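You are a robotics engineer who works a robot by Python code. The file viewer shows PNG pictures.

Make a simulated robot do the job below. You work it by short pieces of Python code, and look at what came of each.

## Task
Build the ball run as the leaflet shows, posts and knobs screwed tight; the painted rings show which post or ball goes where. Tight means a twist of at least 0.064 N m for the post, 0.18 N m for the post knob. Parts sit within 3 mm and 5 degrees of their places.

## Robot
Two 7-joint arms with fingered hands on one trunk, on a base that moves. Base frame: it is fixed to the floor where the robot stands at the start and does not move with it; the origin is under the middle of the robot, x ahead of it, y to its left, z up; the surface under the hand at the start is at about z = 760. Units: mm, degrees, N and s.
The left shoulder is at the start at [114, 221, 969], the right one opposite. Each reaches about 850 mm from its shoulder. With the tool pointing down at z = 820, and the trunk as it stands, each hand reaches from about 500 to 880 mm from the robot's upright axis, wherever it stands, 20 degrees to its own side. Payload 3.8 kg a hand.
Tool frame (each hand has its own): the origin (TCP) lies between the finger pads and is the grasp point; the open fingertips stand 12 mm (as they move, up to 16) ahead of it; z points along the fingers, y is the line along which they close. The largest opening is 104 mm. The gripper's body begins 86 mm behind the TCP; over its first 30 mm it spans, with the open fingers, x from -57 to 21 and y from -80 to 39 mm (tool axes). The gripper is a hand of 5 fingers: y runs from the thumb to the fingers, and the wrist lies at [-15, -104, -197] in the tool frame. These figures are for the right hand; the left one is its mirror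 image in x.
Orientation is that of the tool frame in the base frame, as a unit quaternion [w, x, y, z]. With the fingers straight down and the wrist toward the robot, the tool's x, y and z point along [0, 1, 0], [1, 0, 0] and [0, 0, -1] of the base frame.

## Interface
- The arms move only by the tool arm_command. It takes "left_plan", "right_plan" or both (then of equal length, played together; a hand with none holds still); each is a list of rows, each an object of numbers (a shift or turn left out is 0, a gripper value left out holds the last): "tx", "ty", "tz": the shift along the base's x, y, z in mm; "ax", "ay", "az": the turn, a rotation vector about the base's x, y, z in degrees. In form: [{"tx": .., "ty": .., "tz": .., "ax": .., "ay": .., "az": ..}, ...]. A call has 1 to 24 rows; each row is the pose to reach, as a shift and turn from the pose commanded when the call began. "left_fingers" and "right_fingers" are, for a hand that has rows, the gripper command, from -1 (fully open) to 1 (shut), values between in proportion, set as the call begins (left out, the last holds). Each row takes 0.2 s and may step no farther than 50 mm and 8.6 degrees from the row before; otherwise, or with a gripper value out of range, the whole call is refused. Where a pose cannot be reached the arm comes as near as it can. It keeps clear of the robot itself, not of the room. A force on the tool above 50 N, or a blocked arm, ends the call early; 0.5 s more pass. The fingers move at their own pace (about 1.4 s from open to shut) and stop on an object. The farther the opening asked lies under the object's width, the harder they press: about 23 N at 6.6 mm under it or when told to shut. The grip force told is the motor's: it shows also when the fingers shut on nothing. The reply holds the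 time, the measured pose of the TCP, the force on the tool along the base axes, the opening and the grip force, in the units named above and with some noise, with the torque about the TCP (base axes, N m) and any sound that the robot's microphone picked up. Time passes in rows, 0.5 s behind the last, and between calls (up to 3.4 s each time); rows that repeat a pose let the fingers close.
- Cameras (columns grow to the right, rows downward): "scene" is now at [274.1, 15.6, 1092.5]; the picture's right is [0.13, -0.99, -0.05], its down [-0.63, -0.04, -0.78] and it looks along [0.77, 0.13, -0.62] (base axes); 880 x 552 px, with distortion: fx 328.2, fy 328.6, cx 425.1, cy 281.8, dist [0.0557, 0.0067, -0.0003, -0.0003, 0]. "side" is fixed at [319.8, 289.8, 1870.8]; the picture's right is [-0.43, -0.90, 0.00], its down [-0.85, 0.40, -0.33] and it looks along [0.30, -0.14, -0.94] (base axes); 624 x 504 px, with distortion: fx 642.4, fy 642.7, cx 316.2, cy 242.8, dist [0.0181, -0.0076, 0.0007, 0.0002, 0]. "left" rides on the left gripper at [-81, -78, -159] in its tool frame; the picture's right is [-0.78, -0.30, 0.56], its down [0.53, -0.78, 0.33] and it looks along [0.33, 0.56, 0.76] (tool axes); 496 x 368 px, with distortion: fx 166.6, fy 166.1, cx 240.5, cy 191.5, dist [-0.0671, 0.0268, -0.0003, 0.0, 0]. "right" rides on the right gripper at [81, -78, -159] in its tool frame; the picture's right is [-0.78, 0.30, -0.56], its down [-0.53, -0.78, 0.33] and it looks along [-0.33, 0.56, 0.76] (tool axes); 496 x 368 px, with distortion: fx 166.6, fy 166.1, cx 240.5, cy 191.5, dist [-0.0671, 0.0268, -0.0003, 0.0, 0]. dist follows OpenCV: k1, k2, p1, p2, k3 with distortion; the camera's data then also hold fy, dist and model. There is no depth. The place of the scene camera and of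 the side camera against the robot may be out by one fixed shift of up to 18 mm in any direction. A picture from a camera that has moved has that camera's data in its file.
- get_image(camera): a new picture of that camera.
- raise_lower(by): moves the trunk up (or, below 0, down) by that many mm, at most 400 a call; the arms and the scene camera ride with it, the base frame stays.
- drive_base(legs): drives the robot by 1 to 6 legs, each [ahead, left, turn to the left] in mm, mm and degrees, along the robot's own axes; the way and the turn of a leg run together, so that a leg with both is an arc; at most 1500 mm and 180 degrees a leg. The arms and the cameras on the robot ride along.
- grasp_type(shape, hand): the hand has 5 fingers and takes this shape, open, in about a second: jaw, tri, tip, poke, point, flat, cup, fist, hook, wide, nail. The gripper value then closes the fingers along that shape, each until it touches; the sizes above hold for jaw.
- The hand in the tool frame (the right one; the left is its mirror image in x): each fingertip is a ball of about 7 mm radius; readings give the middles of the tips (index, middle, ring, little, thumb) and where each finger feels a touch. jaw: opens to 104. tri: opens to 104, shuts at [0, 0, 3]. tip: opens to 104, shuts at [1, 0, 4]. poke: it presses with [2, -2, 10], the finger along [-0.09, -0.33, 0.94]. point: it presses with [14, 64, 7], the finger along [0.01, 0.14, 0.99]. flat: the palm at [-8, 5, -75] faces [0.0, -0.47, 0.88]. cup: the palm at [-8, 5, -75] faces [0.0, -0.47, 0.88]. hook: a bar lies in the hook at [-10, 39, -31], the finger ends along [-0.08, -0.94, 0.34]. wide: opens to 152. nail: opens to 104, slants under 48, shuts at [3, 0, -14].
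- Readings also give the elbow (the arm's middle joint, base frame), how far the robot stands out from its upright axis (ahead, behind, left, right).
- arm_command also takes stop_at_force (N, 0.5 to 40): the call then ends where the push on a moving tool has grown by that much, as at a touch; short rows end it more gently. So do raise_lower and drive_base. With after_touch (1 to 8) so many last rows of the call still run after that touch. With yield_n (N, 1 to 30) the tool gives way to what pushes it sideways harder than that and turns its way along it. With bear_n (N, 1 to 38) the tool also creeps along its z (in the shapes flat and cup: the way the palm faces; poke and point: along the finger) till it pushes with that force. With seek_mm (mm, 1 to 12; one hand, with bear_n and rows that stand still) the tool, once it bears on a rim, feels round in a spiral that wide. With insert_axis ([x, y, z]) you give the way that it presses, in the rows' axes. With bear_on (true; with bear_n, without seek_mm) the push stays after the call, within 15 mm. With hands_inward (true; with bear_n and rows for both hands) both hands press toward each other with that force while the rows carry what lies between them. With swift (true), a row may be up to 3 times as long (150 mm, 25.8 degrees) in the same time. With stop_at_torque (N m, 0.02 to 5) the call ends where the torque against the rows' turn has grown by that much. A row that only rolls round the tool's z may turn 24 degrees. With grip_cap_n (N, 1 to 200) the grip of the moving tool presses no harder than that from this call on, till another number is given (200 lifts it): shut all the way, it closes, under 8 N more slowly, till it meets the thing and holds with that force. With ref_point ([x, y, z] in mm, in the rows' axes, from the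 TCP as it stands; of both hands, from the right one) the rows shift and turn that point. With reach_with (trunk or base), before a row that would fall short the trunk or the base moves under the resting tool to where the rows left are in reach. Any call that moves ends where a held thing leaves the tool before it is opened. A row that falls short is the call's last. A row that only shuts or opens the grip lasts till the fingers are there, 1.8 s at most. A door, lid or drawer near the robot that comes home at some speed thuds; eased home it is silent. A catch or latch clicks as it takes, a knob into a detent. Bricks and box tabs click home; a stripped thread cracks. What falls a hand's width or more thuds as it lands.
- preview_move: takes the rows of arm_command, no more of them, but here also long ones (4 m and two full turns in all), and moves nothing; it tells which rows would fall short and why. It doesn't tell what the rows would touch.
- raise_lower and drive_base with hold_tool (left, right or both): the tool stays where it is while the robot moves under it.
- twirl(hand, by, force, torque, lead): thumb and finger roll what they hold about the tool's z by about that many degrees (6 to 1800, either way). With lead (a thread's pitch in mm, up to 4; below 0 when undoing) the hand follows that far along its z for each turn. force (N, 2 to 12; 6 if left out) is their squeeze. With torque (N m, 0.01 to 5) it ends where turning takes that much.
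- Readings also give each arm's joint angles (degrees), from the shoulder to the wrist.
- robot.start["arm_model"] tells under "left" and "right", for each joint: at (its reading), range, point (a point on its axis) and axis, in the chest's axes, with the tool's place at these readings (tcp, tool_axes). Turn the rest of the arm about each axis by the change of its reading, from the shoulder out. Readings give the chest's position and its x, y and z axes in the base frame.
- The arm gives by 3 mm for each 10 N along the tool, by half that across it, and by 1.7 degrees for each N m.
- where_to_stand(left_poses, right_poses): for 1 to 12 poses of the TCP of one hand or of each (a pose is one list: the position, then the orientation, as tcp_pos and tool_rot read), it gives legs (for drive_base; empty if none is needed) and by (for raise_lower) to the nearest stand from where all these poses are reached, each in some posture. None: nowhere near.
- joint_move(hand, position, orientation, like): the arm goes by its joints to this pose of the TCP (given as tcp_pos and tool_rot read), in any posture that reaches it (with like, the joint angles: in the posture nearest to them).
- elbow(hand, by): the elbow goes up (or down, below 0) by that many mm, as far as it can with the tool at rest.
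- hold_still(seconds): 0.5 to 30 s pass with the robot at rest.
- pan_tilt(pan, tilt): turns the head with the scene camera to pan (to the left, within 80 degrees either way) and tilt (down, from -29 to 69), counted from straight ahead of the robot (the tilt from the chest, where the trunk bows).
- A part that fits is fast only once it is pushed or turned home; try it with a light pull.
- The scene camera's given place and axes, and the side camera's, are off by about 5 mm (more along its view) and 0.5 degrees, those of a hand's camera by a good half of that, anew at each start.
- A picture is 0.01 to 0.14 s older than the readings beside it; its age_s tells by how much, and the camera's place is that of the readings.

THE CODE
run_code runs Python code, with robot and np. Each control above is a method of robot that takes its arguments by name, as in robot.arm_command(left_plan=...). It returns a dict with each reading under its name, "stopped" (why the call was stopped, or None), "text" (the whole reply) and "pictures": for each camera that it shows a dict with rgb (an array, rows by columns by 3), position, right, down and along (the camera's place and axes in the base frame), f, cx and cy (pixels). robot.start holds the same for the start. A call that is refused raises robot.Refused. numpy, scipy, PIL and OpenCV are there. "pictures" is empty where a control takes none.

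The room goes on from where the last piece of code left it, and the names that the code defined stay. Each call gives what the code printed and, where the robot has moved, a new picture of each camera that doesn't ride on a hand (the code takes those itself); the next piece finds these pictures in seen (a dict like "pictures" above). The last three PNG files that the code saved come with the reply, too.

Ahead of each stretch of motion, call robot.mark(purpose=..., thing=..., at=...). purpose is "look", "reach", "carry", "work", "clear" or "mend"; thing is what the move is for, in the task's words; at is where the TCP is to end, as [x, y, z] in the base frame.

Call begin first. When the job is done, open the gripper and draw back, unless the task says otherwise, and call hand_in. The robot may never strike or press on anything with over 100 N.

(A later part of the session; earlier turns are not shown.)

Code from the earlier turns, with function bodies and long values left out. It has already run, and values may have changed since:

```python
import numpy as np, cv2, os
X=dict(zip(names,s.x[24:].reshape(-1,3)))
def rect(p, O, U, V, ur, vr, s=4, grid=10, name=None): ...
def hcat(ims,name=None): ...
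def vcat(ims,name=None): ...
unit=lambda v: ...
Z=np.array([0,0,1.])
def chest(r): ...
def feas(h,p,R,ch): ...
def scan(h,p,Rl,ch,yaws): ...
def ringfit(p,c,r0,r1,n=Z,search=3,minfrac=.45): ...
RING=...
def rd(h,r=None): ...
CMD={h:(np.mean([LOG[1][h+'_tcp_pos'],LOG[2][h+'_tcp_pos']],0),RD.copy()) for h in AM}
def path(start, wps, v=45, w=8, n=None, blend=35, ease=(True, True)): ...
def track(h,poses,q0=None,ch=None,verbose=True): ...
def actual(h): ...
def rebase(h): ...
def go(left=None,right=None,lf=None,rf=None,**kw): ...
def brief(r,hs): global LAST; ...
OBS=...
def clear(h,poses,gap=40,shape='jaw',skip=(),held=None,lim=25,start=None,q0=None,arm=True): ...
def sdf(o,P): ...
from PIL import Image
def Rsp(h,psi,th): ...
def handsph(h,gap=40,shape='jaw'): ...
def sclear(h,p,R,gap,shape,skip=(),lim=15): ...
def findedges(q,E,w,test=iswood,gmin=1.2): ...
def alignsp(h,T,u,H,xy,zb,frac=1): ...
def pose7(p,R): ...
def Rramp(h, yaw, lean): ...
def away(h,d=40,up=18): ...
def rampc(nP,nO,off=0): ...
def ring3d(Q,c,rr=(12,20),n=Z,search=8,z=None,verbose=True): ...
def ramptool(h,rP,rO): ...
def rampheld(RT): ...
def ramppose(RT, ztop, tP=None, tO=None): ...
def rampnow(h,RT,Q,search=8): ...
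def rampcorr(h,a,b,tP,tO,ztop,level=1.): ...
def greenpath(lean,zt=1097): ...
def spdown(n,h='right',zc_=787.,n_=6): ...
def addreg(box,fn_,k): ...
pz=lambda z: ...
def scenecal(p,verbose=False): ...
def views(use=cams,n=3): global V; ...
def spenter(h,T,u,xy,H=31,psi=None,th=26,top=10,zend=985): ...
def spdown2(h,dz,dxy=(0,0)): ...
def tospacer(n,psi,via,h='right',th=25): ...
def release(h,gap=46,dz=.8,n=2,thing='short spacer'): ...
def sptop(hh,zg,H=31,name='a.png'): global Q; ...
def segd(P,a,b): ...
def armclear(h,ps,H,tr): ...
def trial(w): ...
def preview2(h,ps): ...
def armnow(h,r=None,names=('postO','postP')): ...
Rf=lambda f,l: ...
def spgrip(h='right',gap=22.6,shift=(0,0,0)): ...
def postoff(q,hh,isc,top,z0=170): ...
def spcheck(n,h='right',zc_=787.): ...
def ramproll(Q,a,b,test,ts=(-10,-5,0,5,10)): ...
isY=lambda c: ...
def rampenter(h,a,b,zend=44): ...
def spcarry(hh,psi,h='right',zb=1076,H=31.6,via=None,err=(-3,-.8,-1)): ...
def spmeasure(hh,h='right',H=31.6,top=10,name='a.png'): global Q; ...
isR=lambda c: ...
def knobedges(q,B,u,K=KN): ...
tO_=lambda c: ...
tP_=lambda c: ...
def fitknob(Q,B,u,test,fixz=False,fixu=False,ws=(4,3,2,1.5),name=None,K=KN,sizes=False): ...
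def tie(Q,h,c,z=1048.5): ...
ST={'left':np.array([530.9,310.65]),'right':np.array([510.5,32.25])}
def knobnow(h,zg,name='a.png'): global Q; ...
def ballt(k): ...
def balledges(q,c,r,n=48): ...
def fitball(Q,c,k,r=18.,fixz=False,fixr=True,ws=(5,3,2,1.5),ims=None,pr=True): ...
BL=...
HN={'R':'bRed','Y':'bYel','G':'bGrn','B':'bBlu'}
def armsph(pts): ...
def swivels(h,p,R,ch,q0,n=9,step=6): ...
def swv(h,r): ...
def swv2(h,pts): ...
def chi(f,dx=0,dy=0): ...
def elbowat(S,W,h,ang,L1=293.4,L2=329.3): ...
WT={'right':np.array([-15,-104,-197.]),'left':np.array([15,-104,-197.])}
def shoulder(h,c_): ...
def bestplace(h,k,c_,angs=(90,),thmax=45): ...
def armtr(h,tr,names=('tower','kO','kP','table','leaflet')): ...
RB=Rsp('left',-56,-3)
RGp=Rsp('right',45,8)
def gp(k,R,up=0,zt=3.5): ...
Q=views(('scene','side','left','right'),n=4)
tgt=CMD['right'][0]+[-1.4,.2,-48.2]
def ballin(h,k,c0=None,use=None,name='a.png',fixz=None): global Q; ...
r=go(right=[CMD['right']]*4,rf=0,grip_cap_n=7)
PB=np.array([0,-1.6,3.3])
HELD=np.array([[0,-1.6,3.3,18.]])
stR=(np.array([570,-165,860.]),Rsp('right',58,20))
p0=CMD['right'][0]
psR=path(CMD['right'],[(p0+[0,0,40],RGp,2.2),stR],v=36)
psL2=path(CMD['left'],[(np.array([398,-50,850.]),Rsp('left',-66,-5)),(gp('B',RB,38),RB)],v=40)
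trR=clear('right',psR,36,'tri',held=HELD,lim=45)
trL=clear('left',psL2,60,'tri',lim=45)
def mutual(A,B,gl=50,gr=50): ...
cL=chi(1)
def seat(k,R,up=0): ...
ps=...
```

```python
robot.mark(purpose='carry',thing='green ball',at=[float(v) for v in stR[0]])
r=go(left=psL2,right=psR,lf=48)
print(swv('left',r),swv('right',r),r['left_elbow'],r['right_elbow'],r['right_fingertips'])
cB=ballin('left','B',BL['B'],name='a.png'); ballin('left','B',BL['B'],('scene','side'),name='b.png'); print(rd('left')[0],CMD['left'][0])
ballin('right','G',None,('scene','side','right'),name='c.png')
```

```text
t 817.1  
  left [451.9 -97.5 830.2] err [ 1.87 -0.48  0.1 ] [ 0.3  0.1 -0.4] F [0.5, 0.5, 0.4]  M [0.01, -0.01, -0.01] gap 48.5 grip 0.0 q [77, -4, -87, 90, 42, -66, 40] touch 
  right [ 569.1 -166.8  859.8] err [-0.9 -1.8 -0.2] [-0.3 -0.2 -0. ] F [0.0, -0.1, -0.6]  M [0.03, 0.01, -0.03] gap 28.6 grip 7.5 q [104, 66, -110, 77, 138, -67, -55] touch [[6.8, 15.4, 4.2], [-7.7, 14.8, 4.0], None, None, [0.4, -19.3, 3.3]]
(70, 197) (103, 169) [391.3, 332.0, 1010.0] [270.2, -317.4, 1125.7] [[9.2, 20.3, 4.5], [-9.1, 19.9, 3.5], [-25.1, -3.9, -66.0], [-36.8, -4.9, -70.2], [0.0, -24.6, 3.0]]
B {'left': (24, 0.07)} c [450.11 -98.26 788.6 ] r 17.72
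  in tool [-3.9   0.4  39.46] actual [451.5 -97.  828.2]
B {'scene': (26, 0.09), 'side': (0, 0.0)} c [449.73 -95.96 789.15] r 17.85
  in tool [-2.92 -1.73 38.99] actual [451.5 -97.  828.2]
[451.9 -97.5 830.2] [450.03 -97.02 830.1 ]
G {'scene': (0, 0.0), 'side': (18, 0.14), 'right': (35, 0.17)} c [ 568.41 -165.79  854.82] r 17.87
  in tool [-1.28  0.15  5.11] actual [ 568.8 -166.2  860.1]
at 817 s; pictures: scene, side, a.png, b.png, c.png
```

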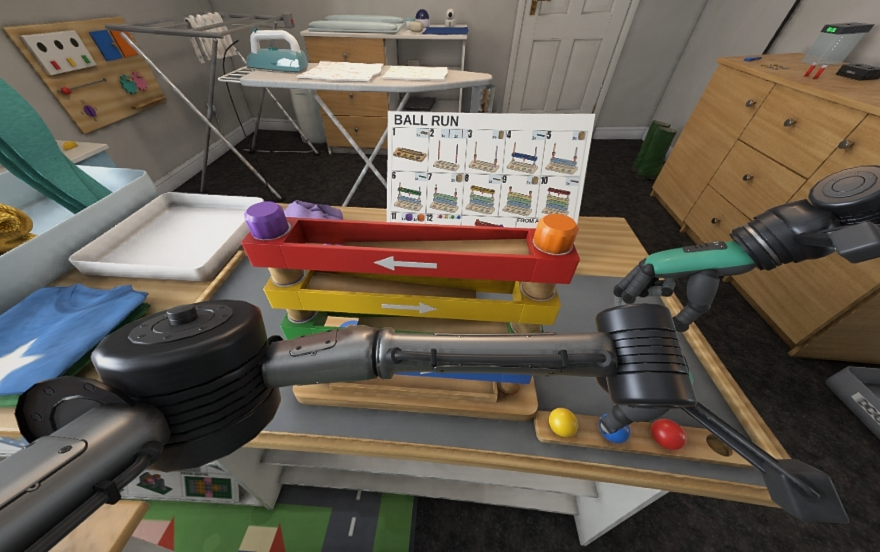

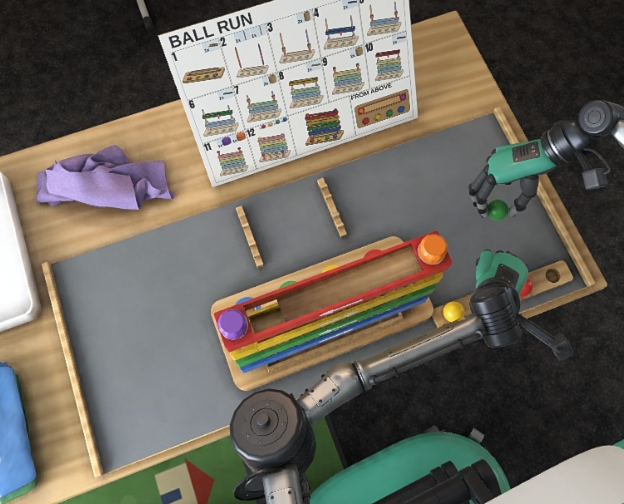

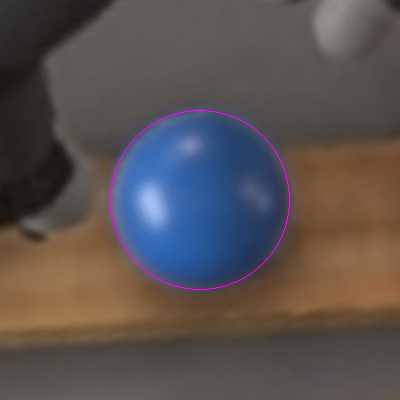

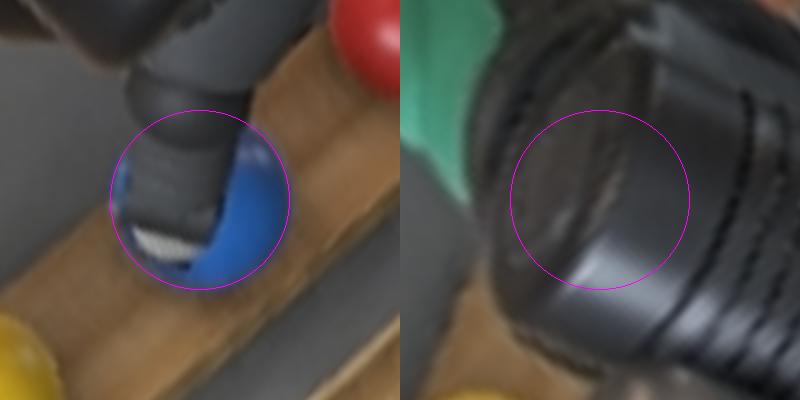

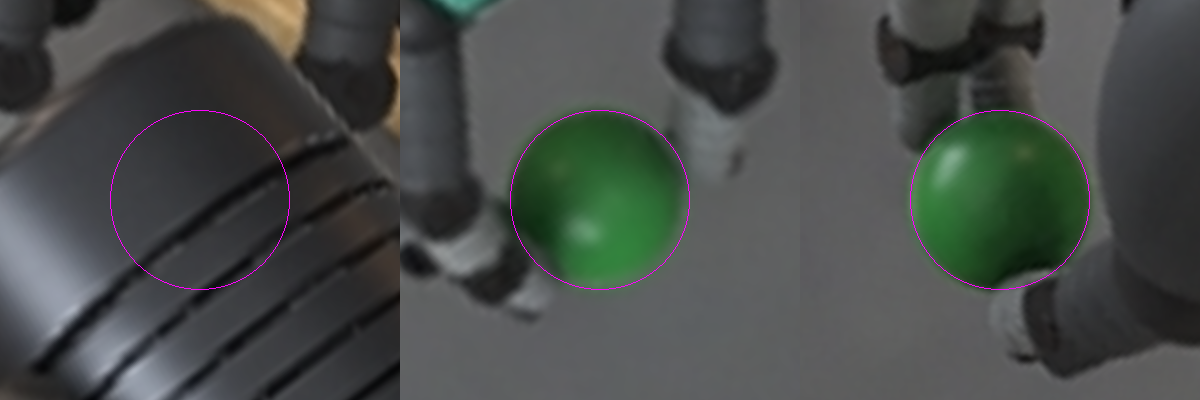

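```python
tgt=CMD['left'][0]+[-1.1,-.7,-36.9]
robot.mark(purpose='reach',thing='blue ball',at=[float(v) for v in tgt])
ps=[(CMD['left'][0]+(tgt-CMD['left'][0])*f,RB) for f in (.28,.64,.9,1)]
r=go(left=ps)
c=ballin('left','B',BL['B'],name='a.png'); pa,Ra=actual('left'); e=Ra.T@(c-pa); print(e,rd('left')[1].T@(BL['B']-rd('left')[0]))
if np.linalg.norm(e-[0,-1.2,3.5])<3.2 and abs(r['left_force'][2])<2.5:
    r=go(left=[CMD['left']]*4,lf=0,grip_cap_n=7); print(r['left_fingertips'])
```

```text
t 818.5  
  left [449.7 -96.9 791.8] err [ 0.77  0.82 -1.4 ] [ 0.3  0.1 -0.4] F [-0.1, 0.1, -0.3]  M [0.01, 0.02, -0.01] gap 48.5 grip 0.2 q [74, -4, -90, 87, 39, -63, 40] touch 
B {'left': (28, 0.14)} c [450.98 -99.95 788.6 ] r 17.91
  in tool [-0.31  2.04  4.72] actual [449.9 -98.2 793.3]
[-0.31  2.05  4.7 ] [ 0.22 -0.21  3.22]
at 819 s; pictures: scene, side, a.png
```

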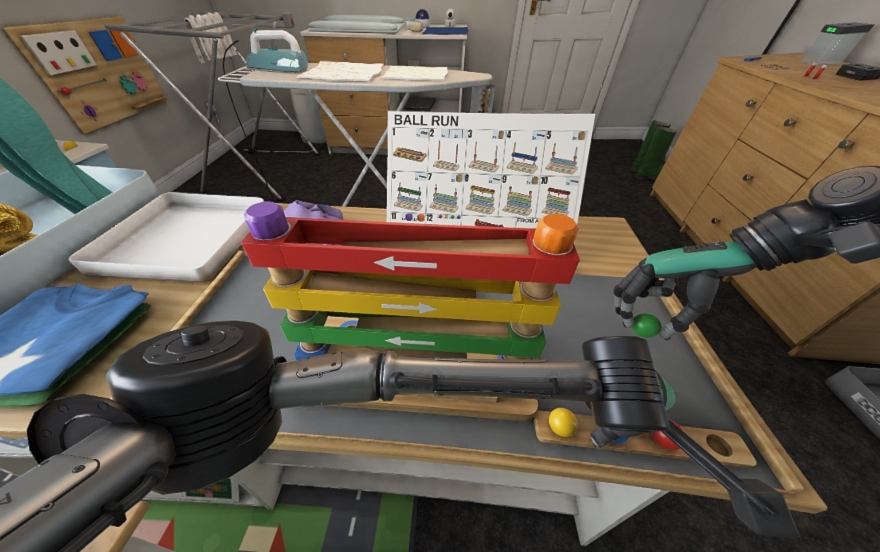

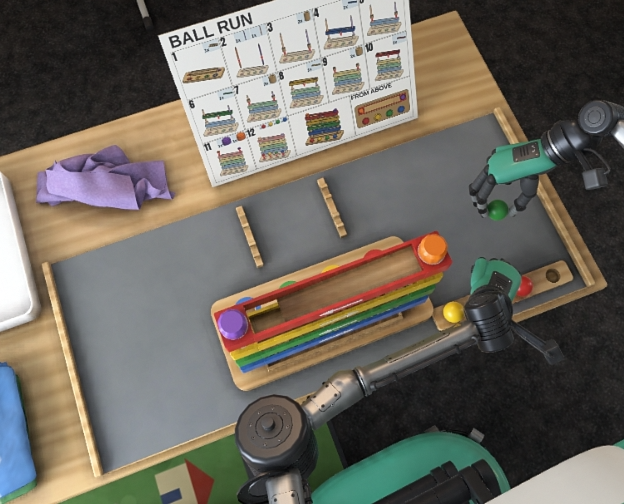

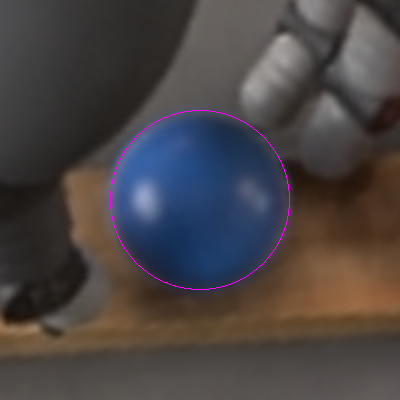

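```python
r=go(left=[CMD['left']]*4,lf=0,grip_cap_n=7); print(r['left_fingertips'])
OBS.pop('ballB')
p0=CMD['left'][0]
stL=(np.array([565,455,860.]),Rsp('left',-66,20))
psL=path(CMD['left'],[(p0+[0,0,42],RB,2.2),(np.array([398,-50,850.]),Rsp('left',-66,-5)),(np.array([400,140,858.]),Rsp('left',-80,-2)),(np.array([414,300,860.]),Rsp('left',-84,0)),(np.array([450,430,860.]),Rsp('left',-80,4)),stL],v=44)
print(len(psL)); trL=clear('left',psL,36,'tri',held=HELD,lim=45); armtr('left',trL); preview2('left',psL)
print([round(t_[0][3]) for t_ in trL]); print([sclear('left',*a,36,'tri',lim=200).get('tower') for a in psL])
print([t_[3][3].round().tolist() for t_ in trL[-6:]])
```

```text
t 820.4  
  left [449.7 -96.9 792.1] err [ 0.77  0.82 -1.1 ] [ 0.3  0.1 -0.4] F [0.5, 0.0, -0.2] [0.08, -0.17, 0.01] M [0.01, -0.04, 0.0] gap 29.3 grip 6.9 q [74, -4, -90, 87, 39, -63, 40] touch [[-6.8, 17.4, 4.5], [6.8, 16.2, 3.7], None, None, [-1.6, -18.5, 3.3]]
[[-8.6, 22.3, 4.2], [9.0, 19.5, 4.2], [25.3, -6.1, -61.5], [35.9, -7.3, -67.8], [0.6, -24.9, 2.6]]
19
clear left {'btray': (-1.0, 0, 32), 'table': (9.7, 0, 32), 'tower': (10.6, 13, 15), 'ballR': (12.8, 0, 1), 'ballY': (24.0, 0, 22)} nS 33 ('ikerr 0.0', [78, 62, -74, 74, 123, -79, -55])
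  arm {'tower': (44, 1, 0), 'kO': (58, 1, 0), 'kP': (61, 2, 14)} swivel [69, 71, 75, 83, 91, 93, 87] elbow end [ 271.  616. 1077.] margin 10.0
PREVIEW ['every row is in reach']
[89, 90, 96, 106, 114, 121, 126, 130, 133, 134, 134, 132, 129, 124, 117, 107, 93, 81, 74]
[(42.0, 29), (42.0, 29), (49.1, 21), (51.0, 21), (44.1, 20), (25.9, 15), (25.4, 15), (28.7, 15), (30.6, 15), (29.9, 15), (29.2, 15), (28.3, 15), (21.3, 15), (10.6, 15), (33.4, 15), (52.3, 6), (59.9, 2), (72.5, 2), (81.9, 2)]
[[172.0, 659.0, 1110.0], [163.0, 660.0, 1114.0], [182.0, 656.0, 1107.0], [221.0, 643.0, 1091.0], [254.0, 626.0, 1081.0], [271.0, 616.0, 1077.0]]
at 820 s; pictures: scene, side
```

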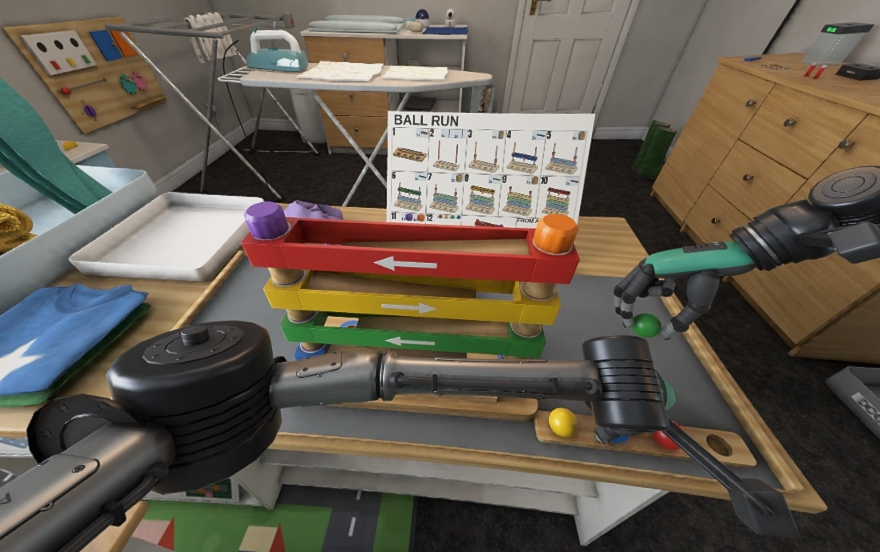

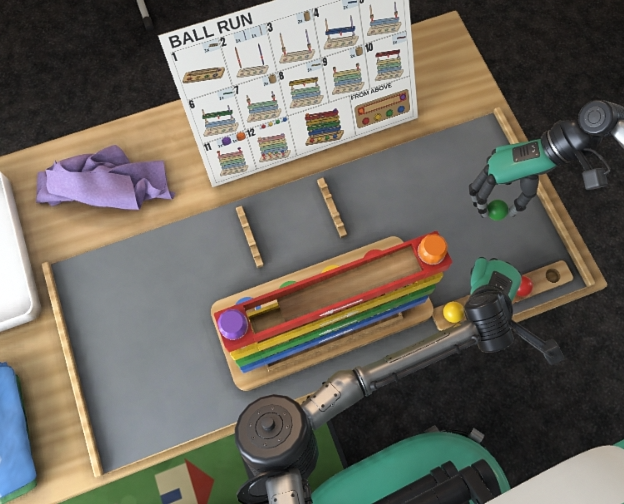

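```python
psL=path(CMD['left'],[(p0+[0,0,42],RB,2.2),(np.array([396,-50,850.]),Rsp('left',-66,-5)),(np.array([399,140,858.]),Rsp('left',-80,-2)),(np.array([412,300,860.]),Rsp('left',-84,0)),(np.array([420,415,860.]),Rsp('left',-84,0)),(np.array([485,462,860.]),Rsp('left',-76,8)),stL],v=42)
print(len(psL)); trL=clear('left',psL,36,'tri',held=HELD,lim=45); armtr('left',trL); preview2('left',psL)
tw=[sclear('left',*a,36,'tri',lim=200).get('tower')[0] for a in psL]; print(tw)
if min(tw)>20:
    robot.mark(purpose='carry',thing='blue ball',at=[float(v) for v in stL[0]])
    r=go(left=psL); brief(r,['right']); print(swv('left',r),swv('right',r),r['left_elbow'],r['right_elbow'],r['left_fingertips'],r['trunk travel left (down, up)'])
```

```text
21
clear left {'btray': (-1.3, 0, 32), 'table': (9.4, 0, 32), 'ballR': (12.6, 0, 1), 'ballY': (23.9, 0, 22), 'tower': (25.3, 6, 15)} nS 33 ('ikerr 0.0', [78, 62, -74, 74, 123, -79, -55])
  arm {'tower': (44, 1, 0), 'kO': (58, 1, 0), 'kP': (61, 2, 14)} swivel [69, 71, 74, 81, 89, 96, 90] elbow end [ 271.  616. 1077.] margin 10.0
PREVIEW ['every row is in reach']
[42.0, 42.0, 47.1, 50.3, 51.9, 36.1, 25.3, 28.1, 30.9, 31.6, 31.2, 30.7, 30.3, 30.3, 30.5, 42.1, 57.5, 71.6, 75.2, 77.6, 81.9]
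t 825.1  
  left [565.6 454.4 859.7] err [ 0.6 -0.6 -0.3] [-0.2  0.2 -0.4] F [-1.0, -0.3, -0.3]  M [0.01, 0.02, 0.0] gap 28.8 grip 7.0 q [80, 62, -77, 74, 125, -79, -55] touch [[-7.0, 17.0, 3.3], [7.1, 15.3, 3.9], None, None, [-0.8, -17.6, 2.9]]
t 825.1  
  right [ 569.  -166.5  859.5] err [-1.  -1.5 -0.5] [0.1 0.1 0.1] F [0.6, 0.0, -0.8]  M [0.01, 0.03, 0.0] gap 27.7 grip 7.2 q [104, 66, -110, 77, 138, -67, -55] touch [[6.6, 15.3, 4.3], [-7.2, 15.4, 3.8], None, None, [0.1, -18.3, 3.3]]
(88, 162) (103, 169) [276.6, 628.5, 1075.2] [270.0, -318.5, 1123.2] [[-8.6, 22.3, 4.2], [9.0, 19.5, 4.2], [25.2, -3.7, -65.5], [37.1, -4.6, -71.4], [0.6, -24.9, 2.6]] [-202.0, 254.0]
at 825 s; pictures: scene, side
```

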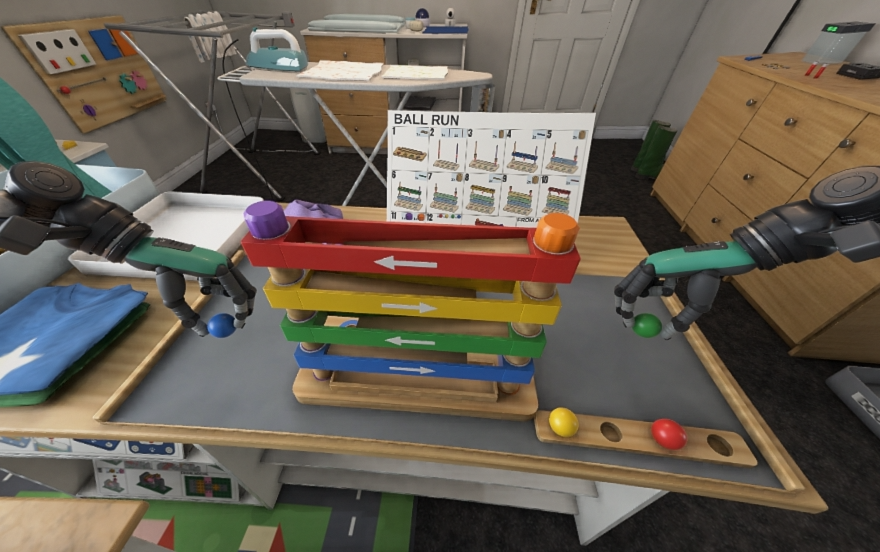

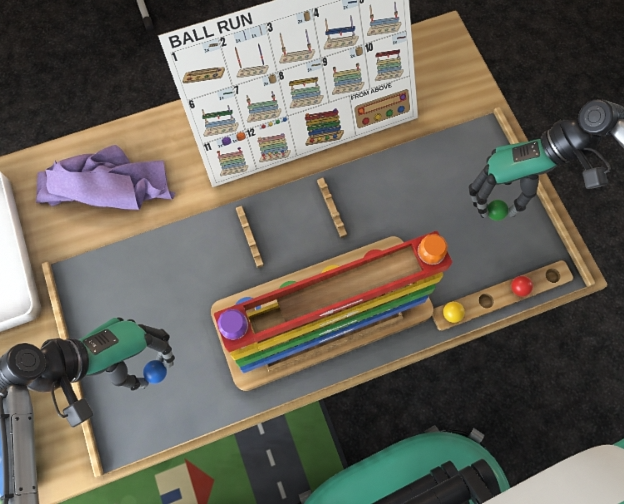

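```python
Q=views(('scene','side','left','right'),n=4)
for h,t_ in (('left',tP_),('right',tO_)):
    fitknob({c:Q[c] for c in ('scene','side')},np.r_[ST[h],1048.3],Z,t_,fixu=True)
for c in ('left','right','side'):
    for n in ('bRed','bYel','bGrn','bBlu'):
        v=X[n]-Q[c]['position']
        if v@Q[c]['along']<.4*np.linalg.norm(v): continue
        f=ringfit(Q[c],X[n],*RING[n],search=4)
        if f is not None: print(c,n,(f[0]-X[n]).round(1),np.round(f[1:3],2))
cb=np.r_[(X['bYel']+X['bGrn'])[:2]/2,787.85]; U=unit(X['bRed']-X['bBlu']); W=np.cross(Z,U)
vcat([rect(Q[c],cb,U,W,(-185,185),(-50,40),4,20) for c in ('left','right','side')]).save('a.png')
hcat([Image.fromarray(Q[c]['rgb'].astype(np.uint8)).resize((744,552),Image.LANCZOS) for c in ('left','right')]).save('c.png')
for k in 'YR':
    for th in (8,15,22): print(k,th,scan('right',BL[k]+[0,0,3],Rsp('right',0,th),chi(1.05),range(30,91,10)))
```

```text
n {'scene': (52, 0.23), 'side': (35, 0.17)} dr,dH [0.08 0.  ] bottom [ 529.72  310.59 1049.  ] lean [0. 0.]
  n {'scene': (54, 0.32), 'side': (30, 0.19)} dr,dH [0.25 0.  ] bottom [ 508.92   33.47 1048.6 ] lean [0. 0.]
left bGrn [0.1 1.2 0. ] [1.   0.39]
left bBlu [0.3 0.5 0. ] [1.  0.2]
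right bRed [-1.4 -0.5  0. ] [1.   0.29]
right bYel [-0.8  0.3  0. ] [0.94 0.64]
right bGrn [-1.6 -1.6  0. ] [0.94 0.8 ]
right bBlu [-1.3 -1.5  0. ] [0.85 0.71]
Y 8 30:-- 40:-- 50:-- 60:4 70:8 80:12 90:16
Y 15 30:-- 40:-- 50:4 60:9 70:13 80:17 90:20
Y 22 30:-- 40:4 50:9 60:13 70:18 80:22 90:25
R 8 30:3 40:7 50:11 60:15 70:18 80:21 90:24
R 15 30:8 40:12 50:16 60:20 70:23 80:26 90:25
R 22 30:12 40:17 50:21 60:25 70:28 80:27 90:20
at 825 s; pictures: a.png, c.png
```

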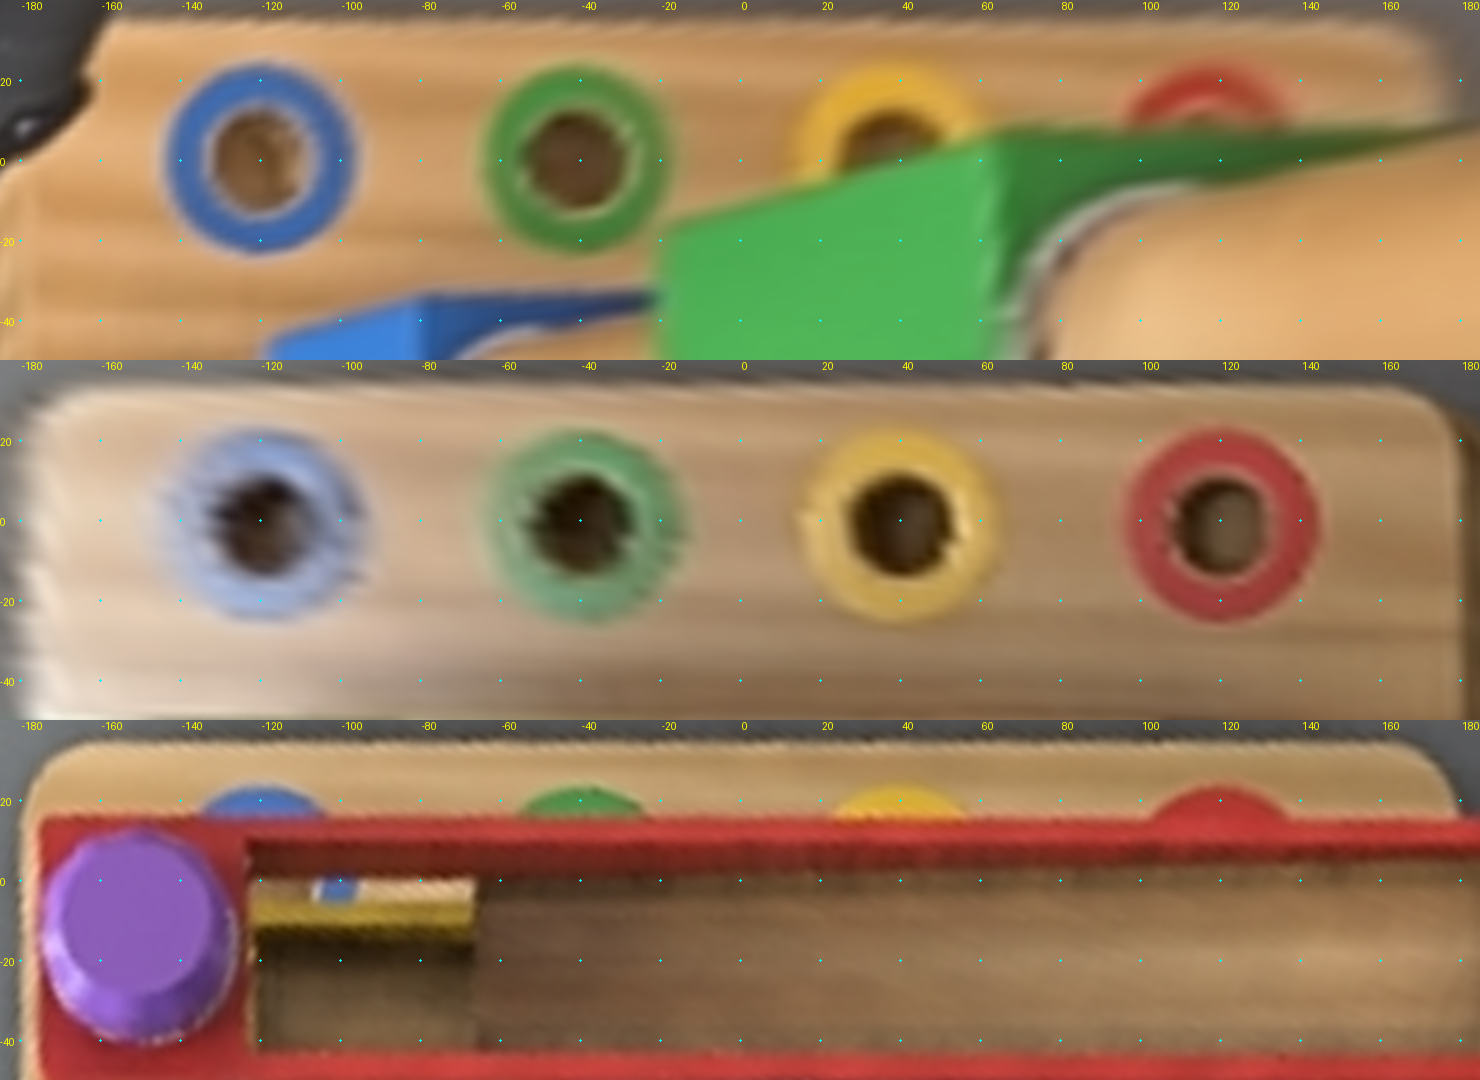

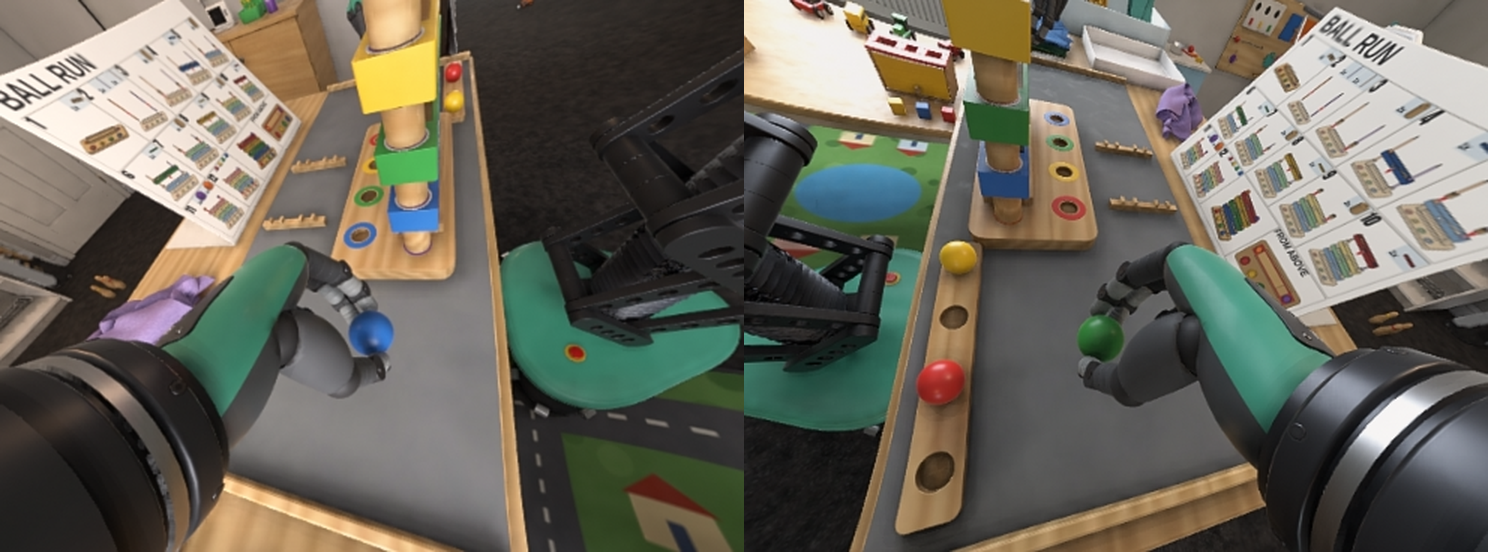

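```python
def rbox_base():
    return OBS['base']
print(OBS['base'][1],OBS['base'][2][:,0])
for yaw in (0,15,30,45,60,105,120,135):
    row=[]
    for th in (-20,-10,0,10,20,30):
        R=Rsp('right',yaw,th); p=BL['Y']-R@np.array([0,-1.2,3.8]); s_=sclear('right',p,R,46,'tri',lim=300)
        mg=[]
        for f in (.5,.75,1):
            b=feas('right',p,R,chi(f)); mg.append('--' if b is None else '%2d'%b[0])
        row.append('%d: t%3d b%3d y%d m%s'%(th,s_['tower'][0],s_['base'][0],s_['btray'][0],'/'.join(mg)))
    print(yaw,' | '.join(row))
for f in (.5,.65,.8,1):
    c_=chi(f); S=shoulder('right',c_); o=[]
    for psi,th in ((60,40),(65,40),(68,38),(72,36)):
        R=Rsp('right',psi-4.2,th); p=seat('G',R,2); W=p+R@WT['right']; a_=[]
        for an in (80,95,110):
            E=elbowat(S,W,'right',an); pts=np.zeros((7,3)); pts[1]=S;pts[3]=E;pts[5]=W; P,rr=armsph(pts); a_.append(round((sdf(OBS['tower'],P)-rr).min()))
        o.append((psi,th,round(sclear('right',p,R,46,'tri',lim=300)['tower'][0]),a_))
    print(f,o)
```

```text
[555.13 168.78 776.85] [ 1.   -0.06 -0.  ]
0 -20: t  0 b 11 y3 m--/--/-- | -10: t 11 b 12 y4 m--/--/-- | 0: t 23 b 12 y5 m--/--/-- | 10: t 29 b 12 y5 m--/--/-- | 20: t 29 b 13 y4 m--/--/-- | 30: t 30 b 14 y3 m--/--/--
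15 -20: t -9 b  5 y1 m--/--/-- | -10: t  1 b  5 y3 m--/--/-- | 0: t 13 b  4 y4 m--/--/-- | 10: t 20 b  5 y5 m--/--/-- | 20: t 22 b  5 y4 m--/--/-- | 30: t 23 b  6 y3 m 4/--/--
30 -20: t -7 b  0 y1 m--/--/-- | -10: t -5 b -1 y2 m--/--/-- | 0: t  3 b -1 y4 m--/--/-- | 10: t 10 b -1 y4 m 1/--/-- | 20: t 14 b  0 y3 m 6/ 2/-- | 30: t 16 b  1 y1 m12/ 7/ 4
45 -20: t -2 b -5 y1 m--/--/-- | -10: t -3 b -6 y2 m--/--/-- | 0: t -3 b -6 y4 m 1/--/-- | 10: t  1 b -5 y3 m 7/ 3/-- | 20: t  5 b -3 y1 m13/ 9/ 6 | 30: t  9 b -2 y0 m20/15/12
60 -20: t  0 b -4 y1 m--/--/-- | -10: t -3 b -3 y3 m--/--/-- | 0: t -1 b -3 y4 m 6/ 2/-- | 10: t -2 b -3 y2 m13/ 9/ 6 | 20: t -2 b -2 y1 m20/16/13 | 30: t  0 b -1 y0 m28/23/19
105 -20: t  9 b  5 y1 m10/ 5/ 3 | -10: t -2 b  4 y2 m16/12/ 9 | 0: t-14 b  4 y4 m23/19/16 | 10: t-22 b  4 y3 m30/26/22 | 20: t-26 b  4 y1 m24/21/19 | 30: t-29 b  5 y0 m16/15/13
120 -20: t 19 b 13 y1 m16/12/ 9 | -10: t  9 b 12 y3 m21/17/14 | 0: t  0 b 12 y4 m27/23/20 | 10: t-10 b 12 y2 m22/20/17 | 20: t-19 b 13 y1 m15/13/11 | 30: t-27 b 13 y0 m 9/15/15
135 -20: t 24 b 21 y2 m22/18/15 | -10: t 13 b 20 y4 m26/22/19 | 0: t  0 b 20 y4 m21/19/16 | 10: t-14 b 20 y2 m14/12/ 9 | 20: t-25 b 20 y1 m 8/18/19 | 30: t-33 b 17 y0 m14/15/17
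0.5 [(60, 40, 32, [27, 29, 27]), (65, 40, 36, [26, 28, 26]), (68, 38, 38, [23, 25, 22]), (72, 36, 38, [18, 20, 18])]
0.65 [(60, 40, 32, [31, 33, 31]), (65, 40, 36, [31, 33, 31]), (68, 38, 38, [28, 30, 28]), (72, 36, 38, [24, 26, 23])]
0.8 [(60, 40, 32, [34, 36, 34]), (65, 40, 36, [35, 37, 34]), (68, 38, 38, [33, 34, 32]), (72, 36, 38, [30, 31, 28])]
1 [(60, 40, 32, [39, 40, 37]), (65, 40, 36, [41, 42, 39]), (68, 38, 38, [38, 39, 37]), (72, 36, 38, [36, 37, 33])]
at 825 s; pictures: none, as the robot has not moved
```

```python
cL=chi(.87)
RS={'G':Rsp('right',68-4.2,38),'Y':Rsp('right',70-4.2,35),'R':Rsp('right',70-4.2,30),'B':Rsp('left',-70-4.2,30)}
RYp=Rsp('right',125,-16); RRp=Rsp('right',72,10)
seq=path(stR,[(np.array([590,-20,842.]),RS['G']),(seat('G',RS['G'],26),RS['G']),(seat('G',RS['G'],2.5),RS['G'])],v=36)
seq+=path(seq[-1],[(seat('G',RS['G'],45)+[4,-8,0],RS['G']),(np.array([592,-50,850.]),RS['G']),(np.array([510,-105,850.]),Rsp('right',100,8)),(gp('Y',RYp,40),RYp),(gp('Y',RYp,0),RYp)],v=40)
q0=track('right',[stR]*3,ch=cL,verbose=False)[-1][0]
tr=track('right',seq,q0=q0,ch=cL,verbose=False); armtr('right',tr)
print([round(t_[1],1) for t_ in tr]); print(tr[-1][0].round(),[round(sclear('right',*a,46,'tri',lim=300)['tower'][0]) for a in seq])
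seqL=path(stL,[(np.array([606,400,845.]),RS['B']),(seat('B',RS['B'],26),RS['B']),(seat('B',RS['B'],2.5),RS['B'])],v=36)
q0=track('left',[stL]*3,ch=cL,verbose=False)[-1][0]
trl=track('left',seqL,q0=q0,ch=cL,verbose=False); armtr('left',trl); print(trl[0][3][3].round(),[round(sclear('left',*a,46,'tri',lim=300)['tower'][0]) for a in seqL])
if max(t_[1] for t_ in tr)<1:
    robot.mark(purpose='carry',thing='green ball',at=[float(v) for v in stR[0]])
    r=robot.raise_lower(by=-110,hold_tool='both'); brief(r,['left','right']); print(chest(r),swv('left',r),swv('right',r),r['left_elbow'],r['right_elbow'])
```

```text
arm {'tower': (36, 12, 5), 'kO': (83, 13, 5)} swivel [89, 92, 91, 89, 86, 83, 82, 81, 80, 82, 85] elbow end [ 232. -356.  974.] margin 15.0
[np.float64(0.0), np.float64(0.0), np.float64(0.0), np.float64(0.0), np.float64(0.0), np.float64(0.0), np.float64(0.0), np.float64(0.0), np.float64(0.0), np.float64(0.0), np.float64(0.0), np.float64(0.0), np.float64(0.0), np.float64(0.0), np.float64(0.0), np.float64(0.0), np.float64(0.0), np.float64(0.0), np.float64(0.0), np.float64(0.0), np.float64(0.0), np.float64(0.0), np.float64(0.0), np.float64(0.0), np.float64(0.0), np.float64(0.0), np.float64(0.0), np.float64(0.0), np.float64(0.0), np.float64(0.0), np.float64(0.0), np.float64(0.0), np.float64(0.0)]
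[ 90.  83. -70. 129. 123. -72. -89.] [126, 98, 73, 56, 53, 40, 38, 38, 38, 38, 38, 38, 38, 40, 42, 42, 42, 42, 43, 58, 59, 51, 47, 43, 44, 51, 51, 33, 18, 6, 14, 18, 18]
  arm {'tower': (101, 7, 1), 'table': (113, 7, 14)} swivel [79, 77, 76] elbow end [393. 553. 942.] margin 19.0
[300. 633. 976.] [72, 60, 48, 42, 44, 37, 32, 31]
t 827.5  
  left [566.8 455.8 861.3] err [1.8 0.8 1.3] [-0.1 -0.1 -0.4] F [0.4, -0.3, -0.2]  M [0.01, 0.0, -0.04] gap 28.8 grip 7.0 q [98, 72, -69, 89, 127, -88, -41] touch [[-7.4, 16.9, 4.4], [6.3, 16.0, 4.3], None, None, [-0.5, -17.8, 3.3]]
  right [ 568.  -166.2  861.9] err [-2.  -1.2  1.9] [ 0.1 -0.   0. ] F [0.2, 0.0, -0.7]  M [-0.02, 0.0, -0.02] gap 27.9 grip 6.8 q [127, 77, -102, 91, 132, -80, -39] touch [[7.8, 15.6, 4.2], [-6.5, 14.1, 3.7], None, None, [1.6, -18.8, 2.8]]
(array([ 127.9,  151.4, 1004.8]), array([[ 0.94, -0.  ,  0.33],
       [ 0.  ,  1.  , -0.01],
       [-0.33,  0.01,  0.94]])) (81, 196) (89, 200) [284.1, 651.1, 979.4] [262.8, -337.1, 1016.1]
at 827 s; pictures: scene, side
```

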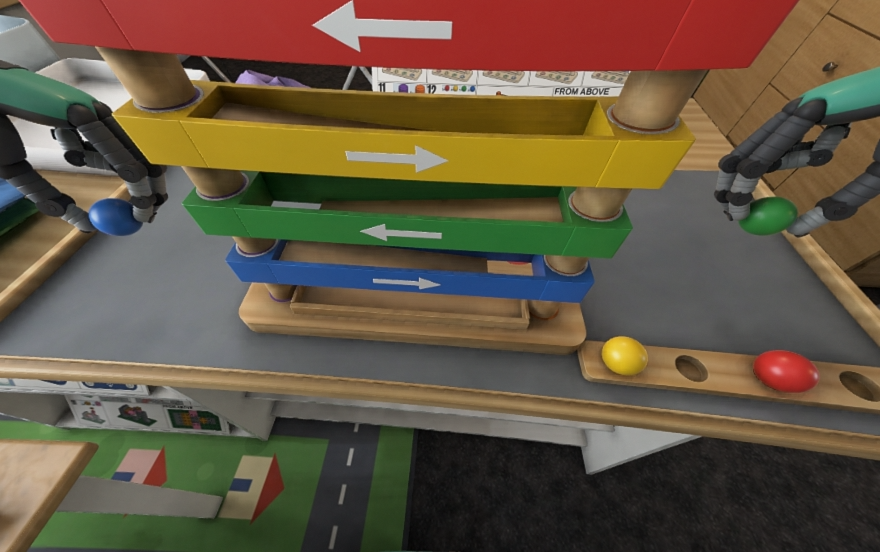

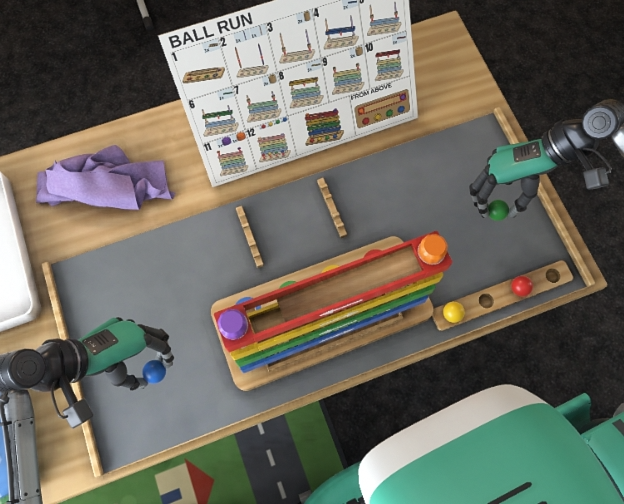

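```python
for h in ('left','right'): print(h,CMD[h][0],rebase(h))
for n in HN.values(): X[n]=X[n]+[-.6,0,0]
psL=path(CMD['left'],[(np.array([608,400,846.]),RS['B']),(seat('B',RS['B'],22),RS['B'])],v=32)
mdR=(seat('G',RS['G'],36)+[-5,-125,0],RS['G'])
psR=path(CMD['right'],[(np.array([592,-30,844.]),RS['G']),mdR],v=38)
print(len(psL),len(psR),mutual(psL,psR,36,36))
trL=clear('left',psL,36,'tri',held=HELD,lim=45); armtr('left',trL); preview2('left',psL)
trR=clear('right',psR,36,'tri',held=HELD,lim=45); armtr('right',trR); preview2('right',psR)
```

```text
left [565. 455. 860.] [566.05 455.41 861.68]
right [ 570. -165.  860.] [ 567.85 -165.14  861.39]
8 9 [497, 444, 390, 332, 273, 214, 160, 123, 110]
clear left {'base': (16.9, 7, 32), 'tower': (30.6, 7, 30), 'table': (38.9, 7, 32)} nS 33 ('ikerr 0.0', [97, 43, -71, 76, 124, -86, -32])
  arm {'tower': (100, 7, 1)} swivel [80, 78, 77] elbow end [393. 553. 953.] margin 19.0
PREVIEW ['every row is in reach']
clear right {'base': (30.9, 8, 32), 'tower': (40.6, 5, 32)} nS 33 ('ikerr 0.0', [110, 44, -91, 82, 139, -70, -22])
  arm {'tower': (108, 8, 0)} swivel [90, 93, 92] elbow end [ 397. -250.  990.] margin 21.0
PREVIEW ['every row is in reach']
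at 827 s; pictures: scene, side
```

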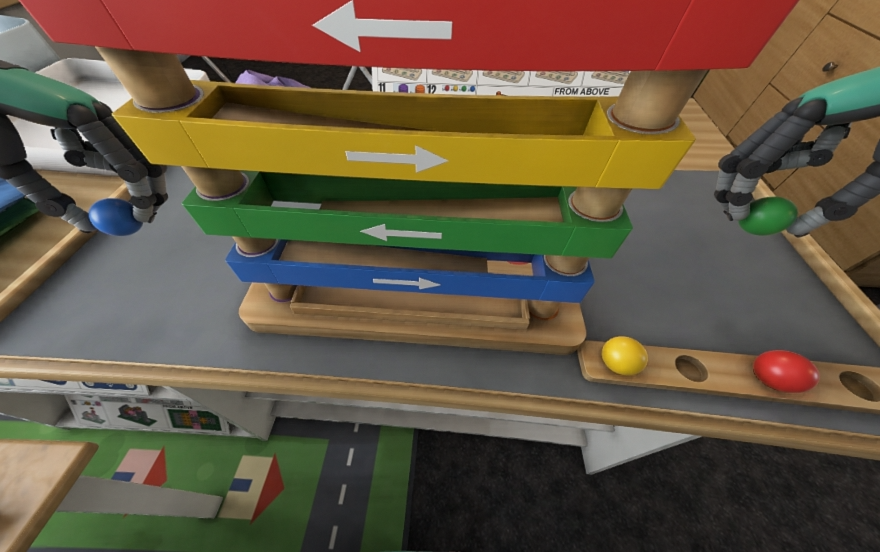

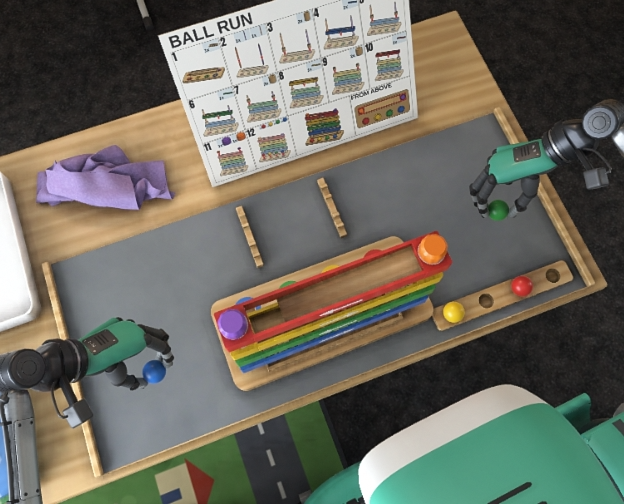

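```python
robot.mark(purpose='carry',thing='blue ball',at=[float(v) for v in psL[-1][0]])
r=go(left=psL,right=psR); print(swv('left',r),swv('right',r),r['left_elbow'],r['right_elbow'])
def ballring(h,k,use=None,name='a.png'):
    global Q
    use=use or (h,); Q=views(use,n=4); pa,Ra=actual(h); ims=[]
    c,_=fitball(Q,pa+Ra@PB,k,r=17.85,ims=ims); print('  in tool',(Ra.T@(c-pa)).round(2),'actual',pa.round(1),'tcp',rd(h)[0])
    for cn in use:
        if cn=='side': continue
        for n in HN.values():
            v=X[n]-Q[cn]['position']
            if v@Q[cn]['along']<.4*np.linalg.norm(v) or np.linalg.norm(v)>420: continue
            f=ringfit(Q[cn],X[n],*RING[n],search=4)
            if f is not None: print('  ',cn,n,(f[0]-X[n]).round(1),np.round(f[1:3],2))
    print('  ball-seat',(c-np.r_[X[HN[k]][:2],800.7]).round(1),' by kinematics',(pa+Ra@PB-np.r_[X[HN[k]][:2],800.7]).round(1))
    hcat(ims+[Image.fromarray(Q[cn]['rgb'].astype(np.uint8)).resize((539,400),Image.LANCZOS) for cn in use if cn!='side']).save(name); return c
c=ballring('left','B',('left','right'))
```

```text
t 829.8  
  left [610.5 283.5 824. ] err [-0.27 -0.61 -1.56] [-0.2  0.3 -0.4] F [-0.3, 0.2, -0.2]  M [0.03, 0.02, -0.02] gap 29.0 grip 7.2 q [98, 43, -73, 76, 125, -86, -33] touch [[-6.9, 16.4, 4.5], [6.9, 16.4, 4.0], None, None, [-1.8, -17.8, 3.0]]
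  right [600.9  80.4 838.1] err [ 0.59 -0.67 -1.2 ] [ 0.2  0.2 -0. ] F [-0.6, -0.4, -0.2]  M [0.01, 0.03, -0.03] gap 27.9 grip 7.0 q [114, 44, -98, 82, 143, -68, -24] touch [[7.2, 14.8, 3.3], [-6.1, 14.8, 4.5], None, None, [-0.6, -19.2, 3.4]]
(78, 166) (95, 180) [398.5, 564.3, 950.5] [401.3, -240.9, 1005.9]
B {'left': (16, 0.11), 'right': (1, 0.15)} c [607.98 282.63 822.  ] r 17.57
  in tool [-1.56 -0.3   2.86] actual [610.7 283.1 823.7] tcp [610.5 283.5 824. ]
   left bRed [0.3 0.8 0. ] [0.62 0.33]
   left bYel [-0.1 -0.4  0. ] [0.98 0.44]
   left bGrn [-0.7 -1.   0. ] [0.77 0.43]
   right bRed [-1.5 -1.   0. ] [0.6  0.14]
   right bGrn [-1.4  0.2  0. ] [1.   0.22]
   right bBlu [-2.1  0.4  0. ] [0.58 0.47]
  ball-seat [-0.8 -2.6 21.3]  by kinematics [-0.  -1.  20.1]
at 830 s; pictures: scene, side, a.png
```

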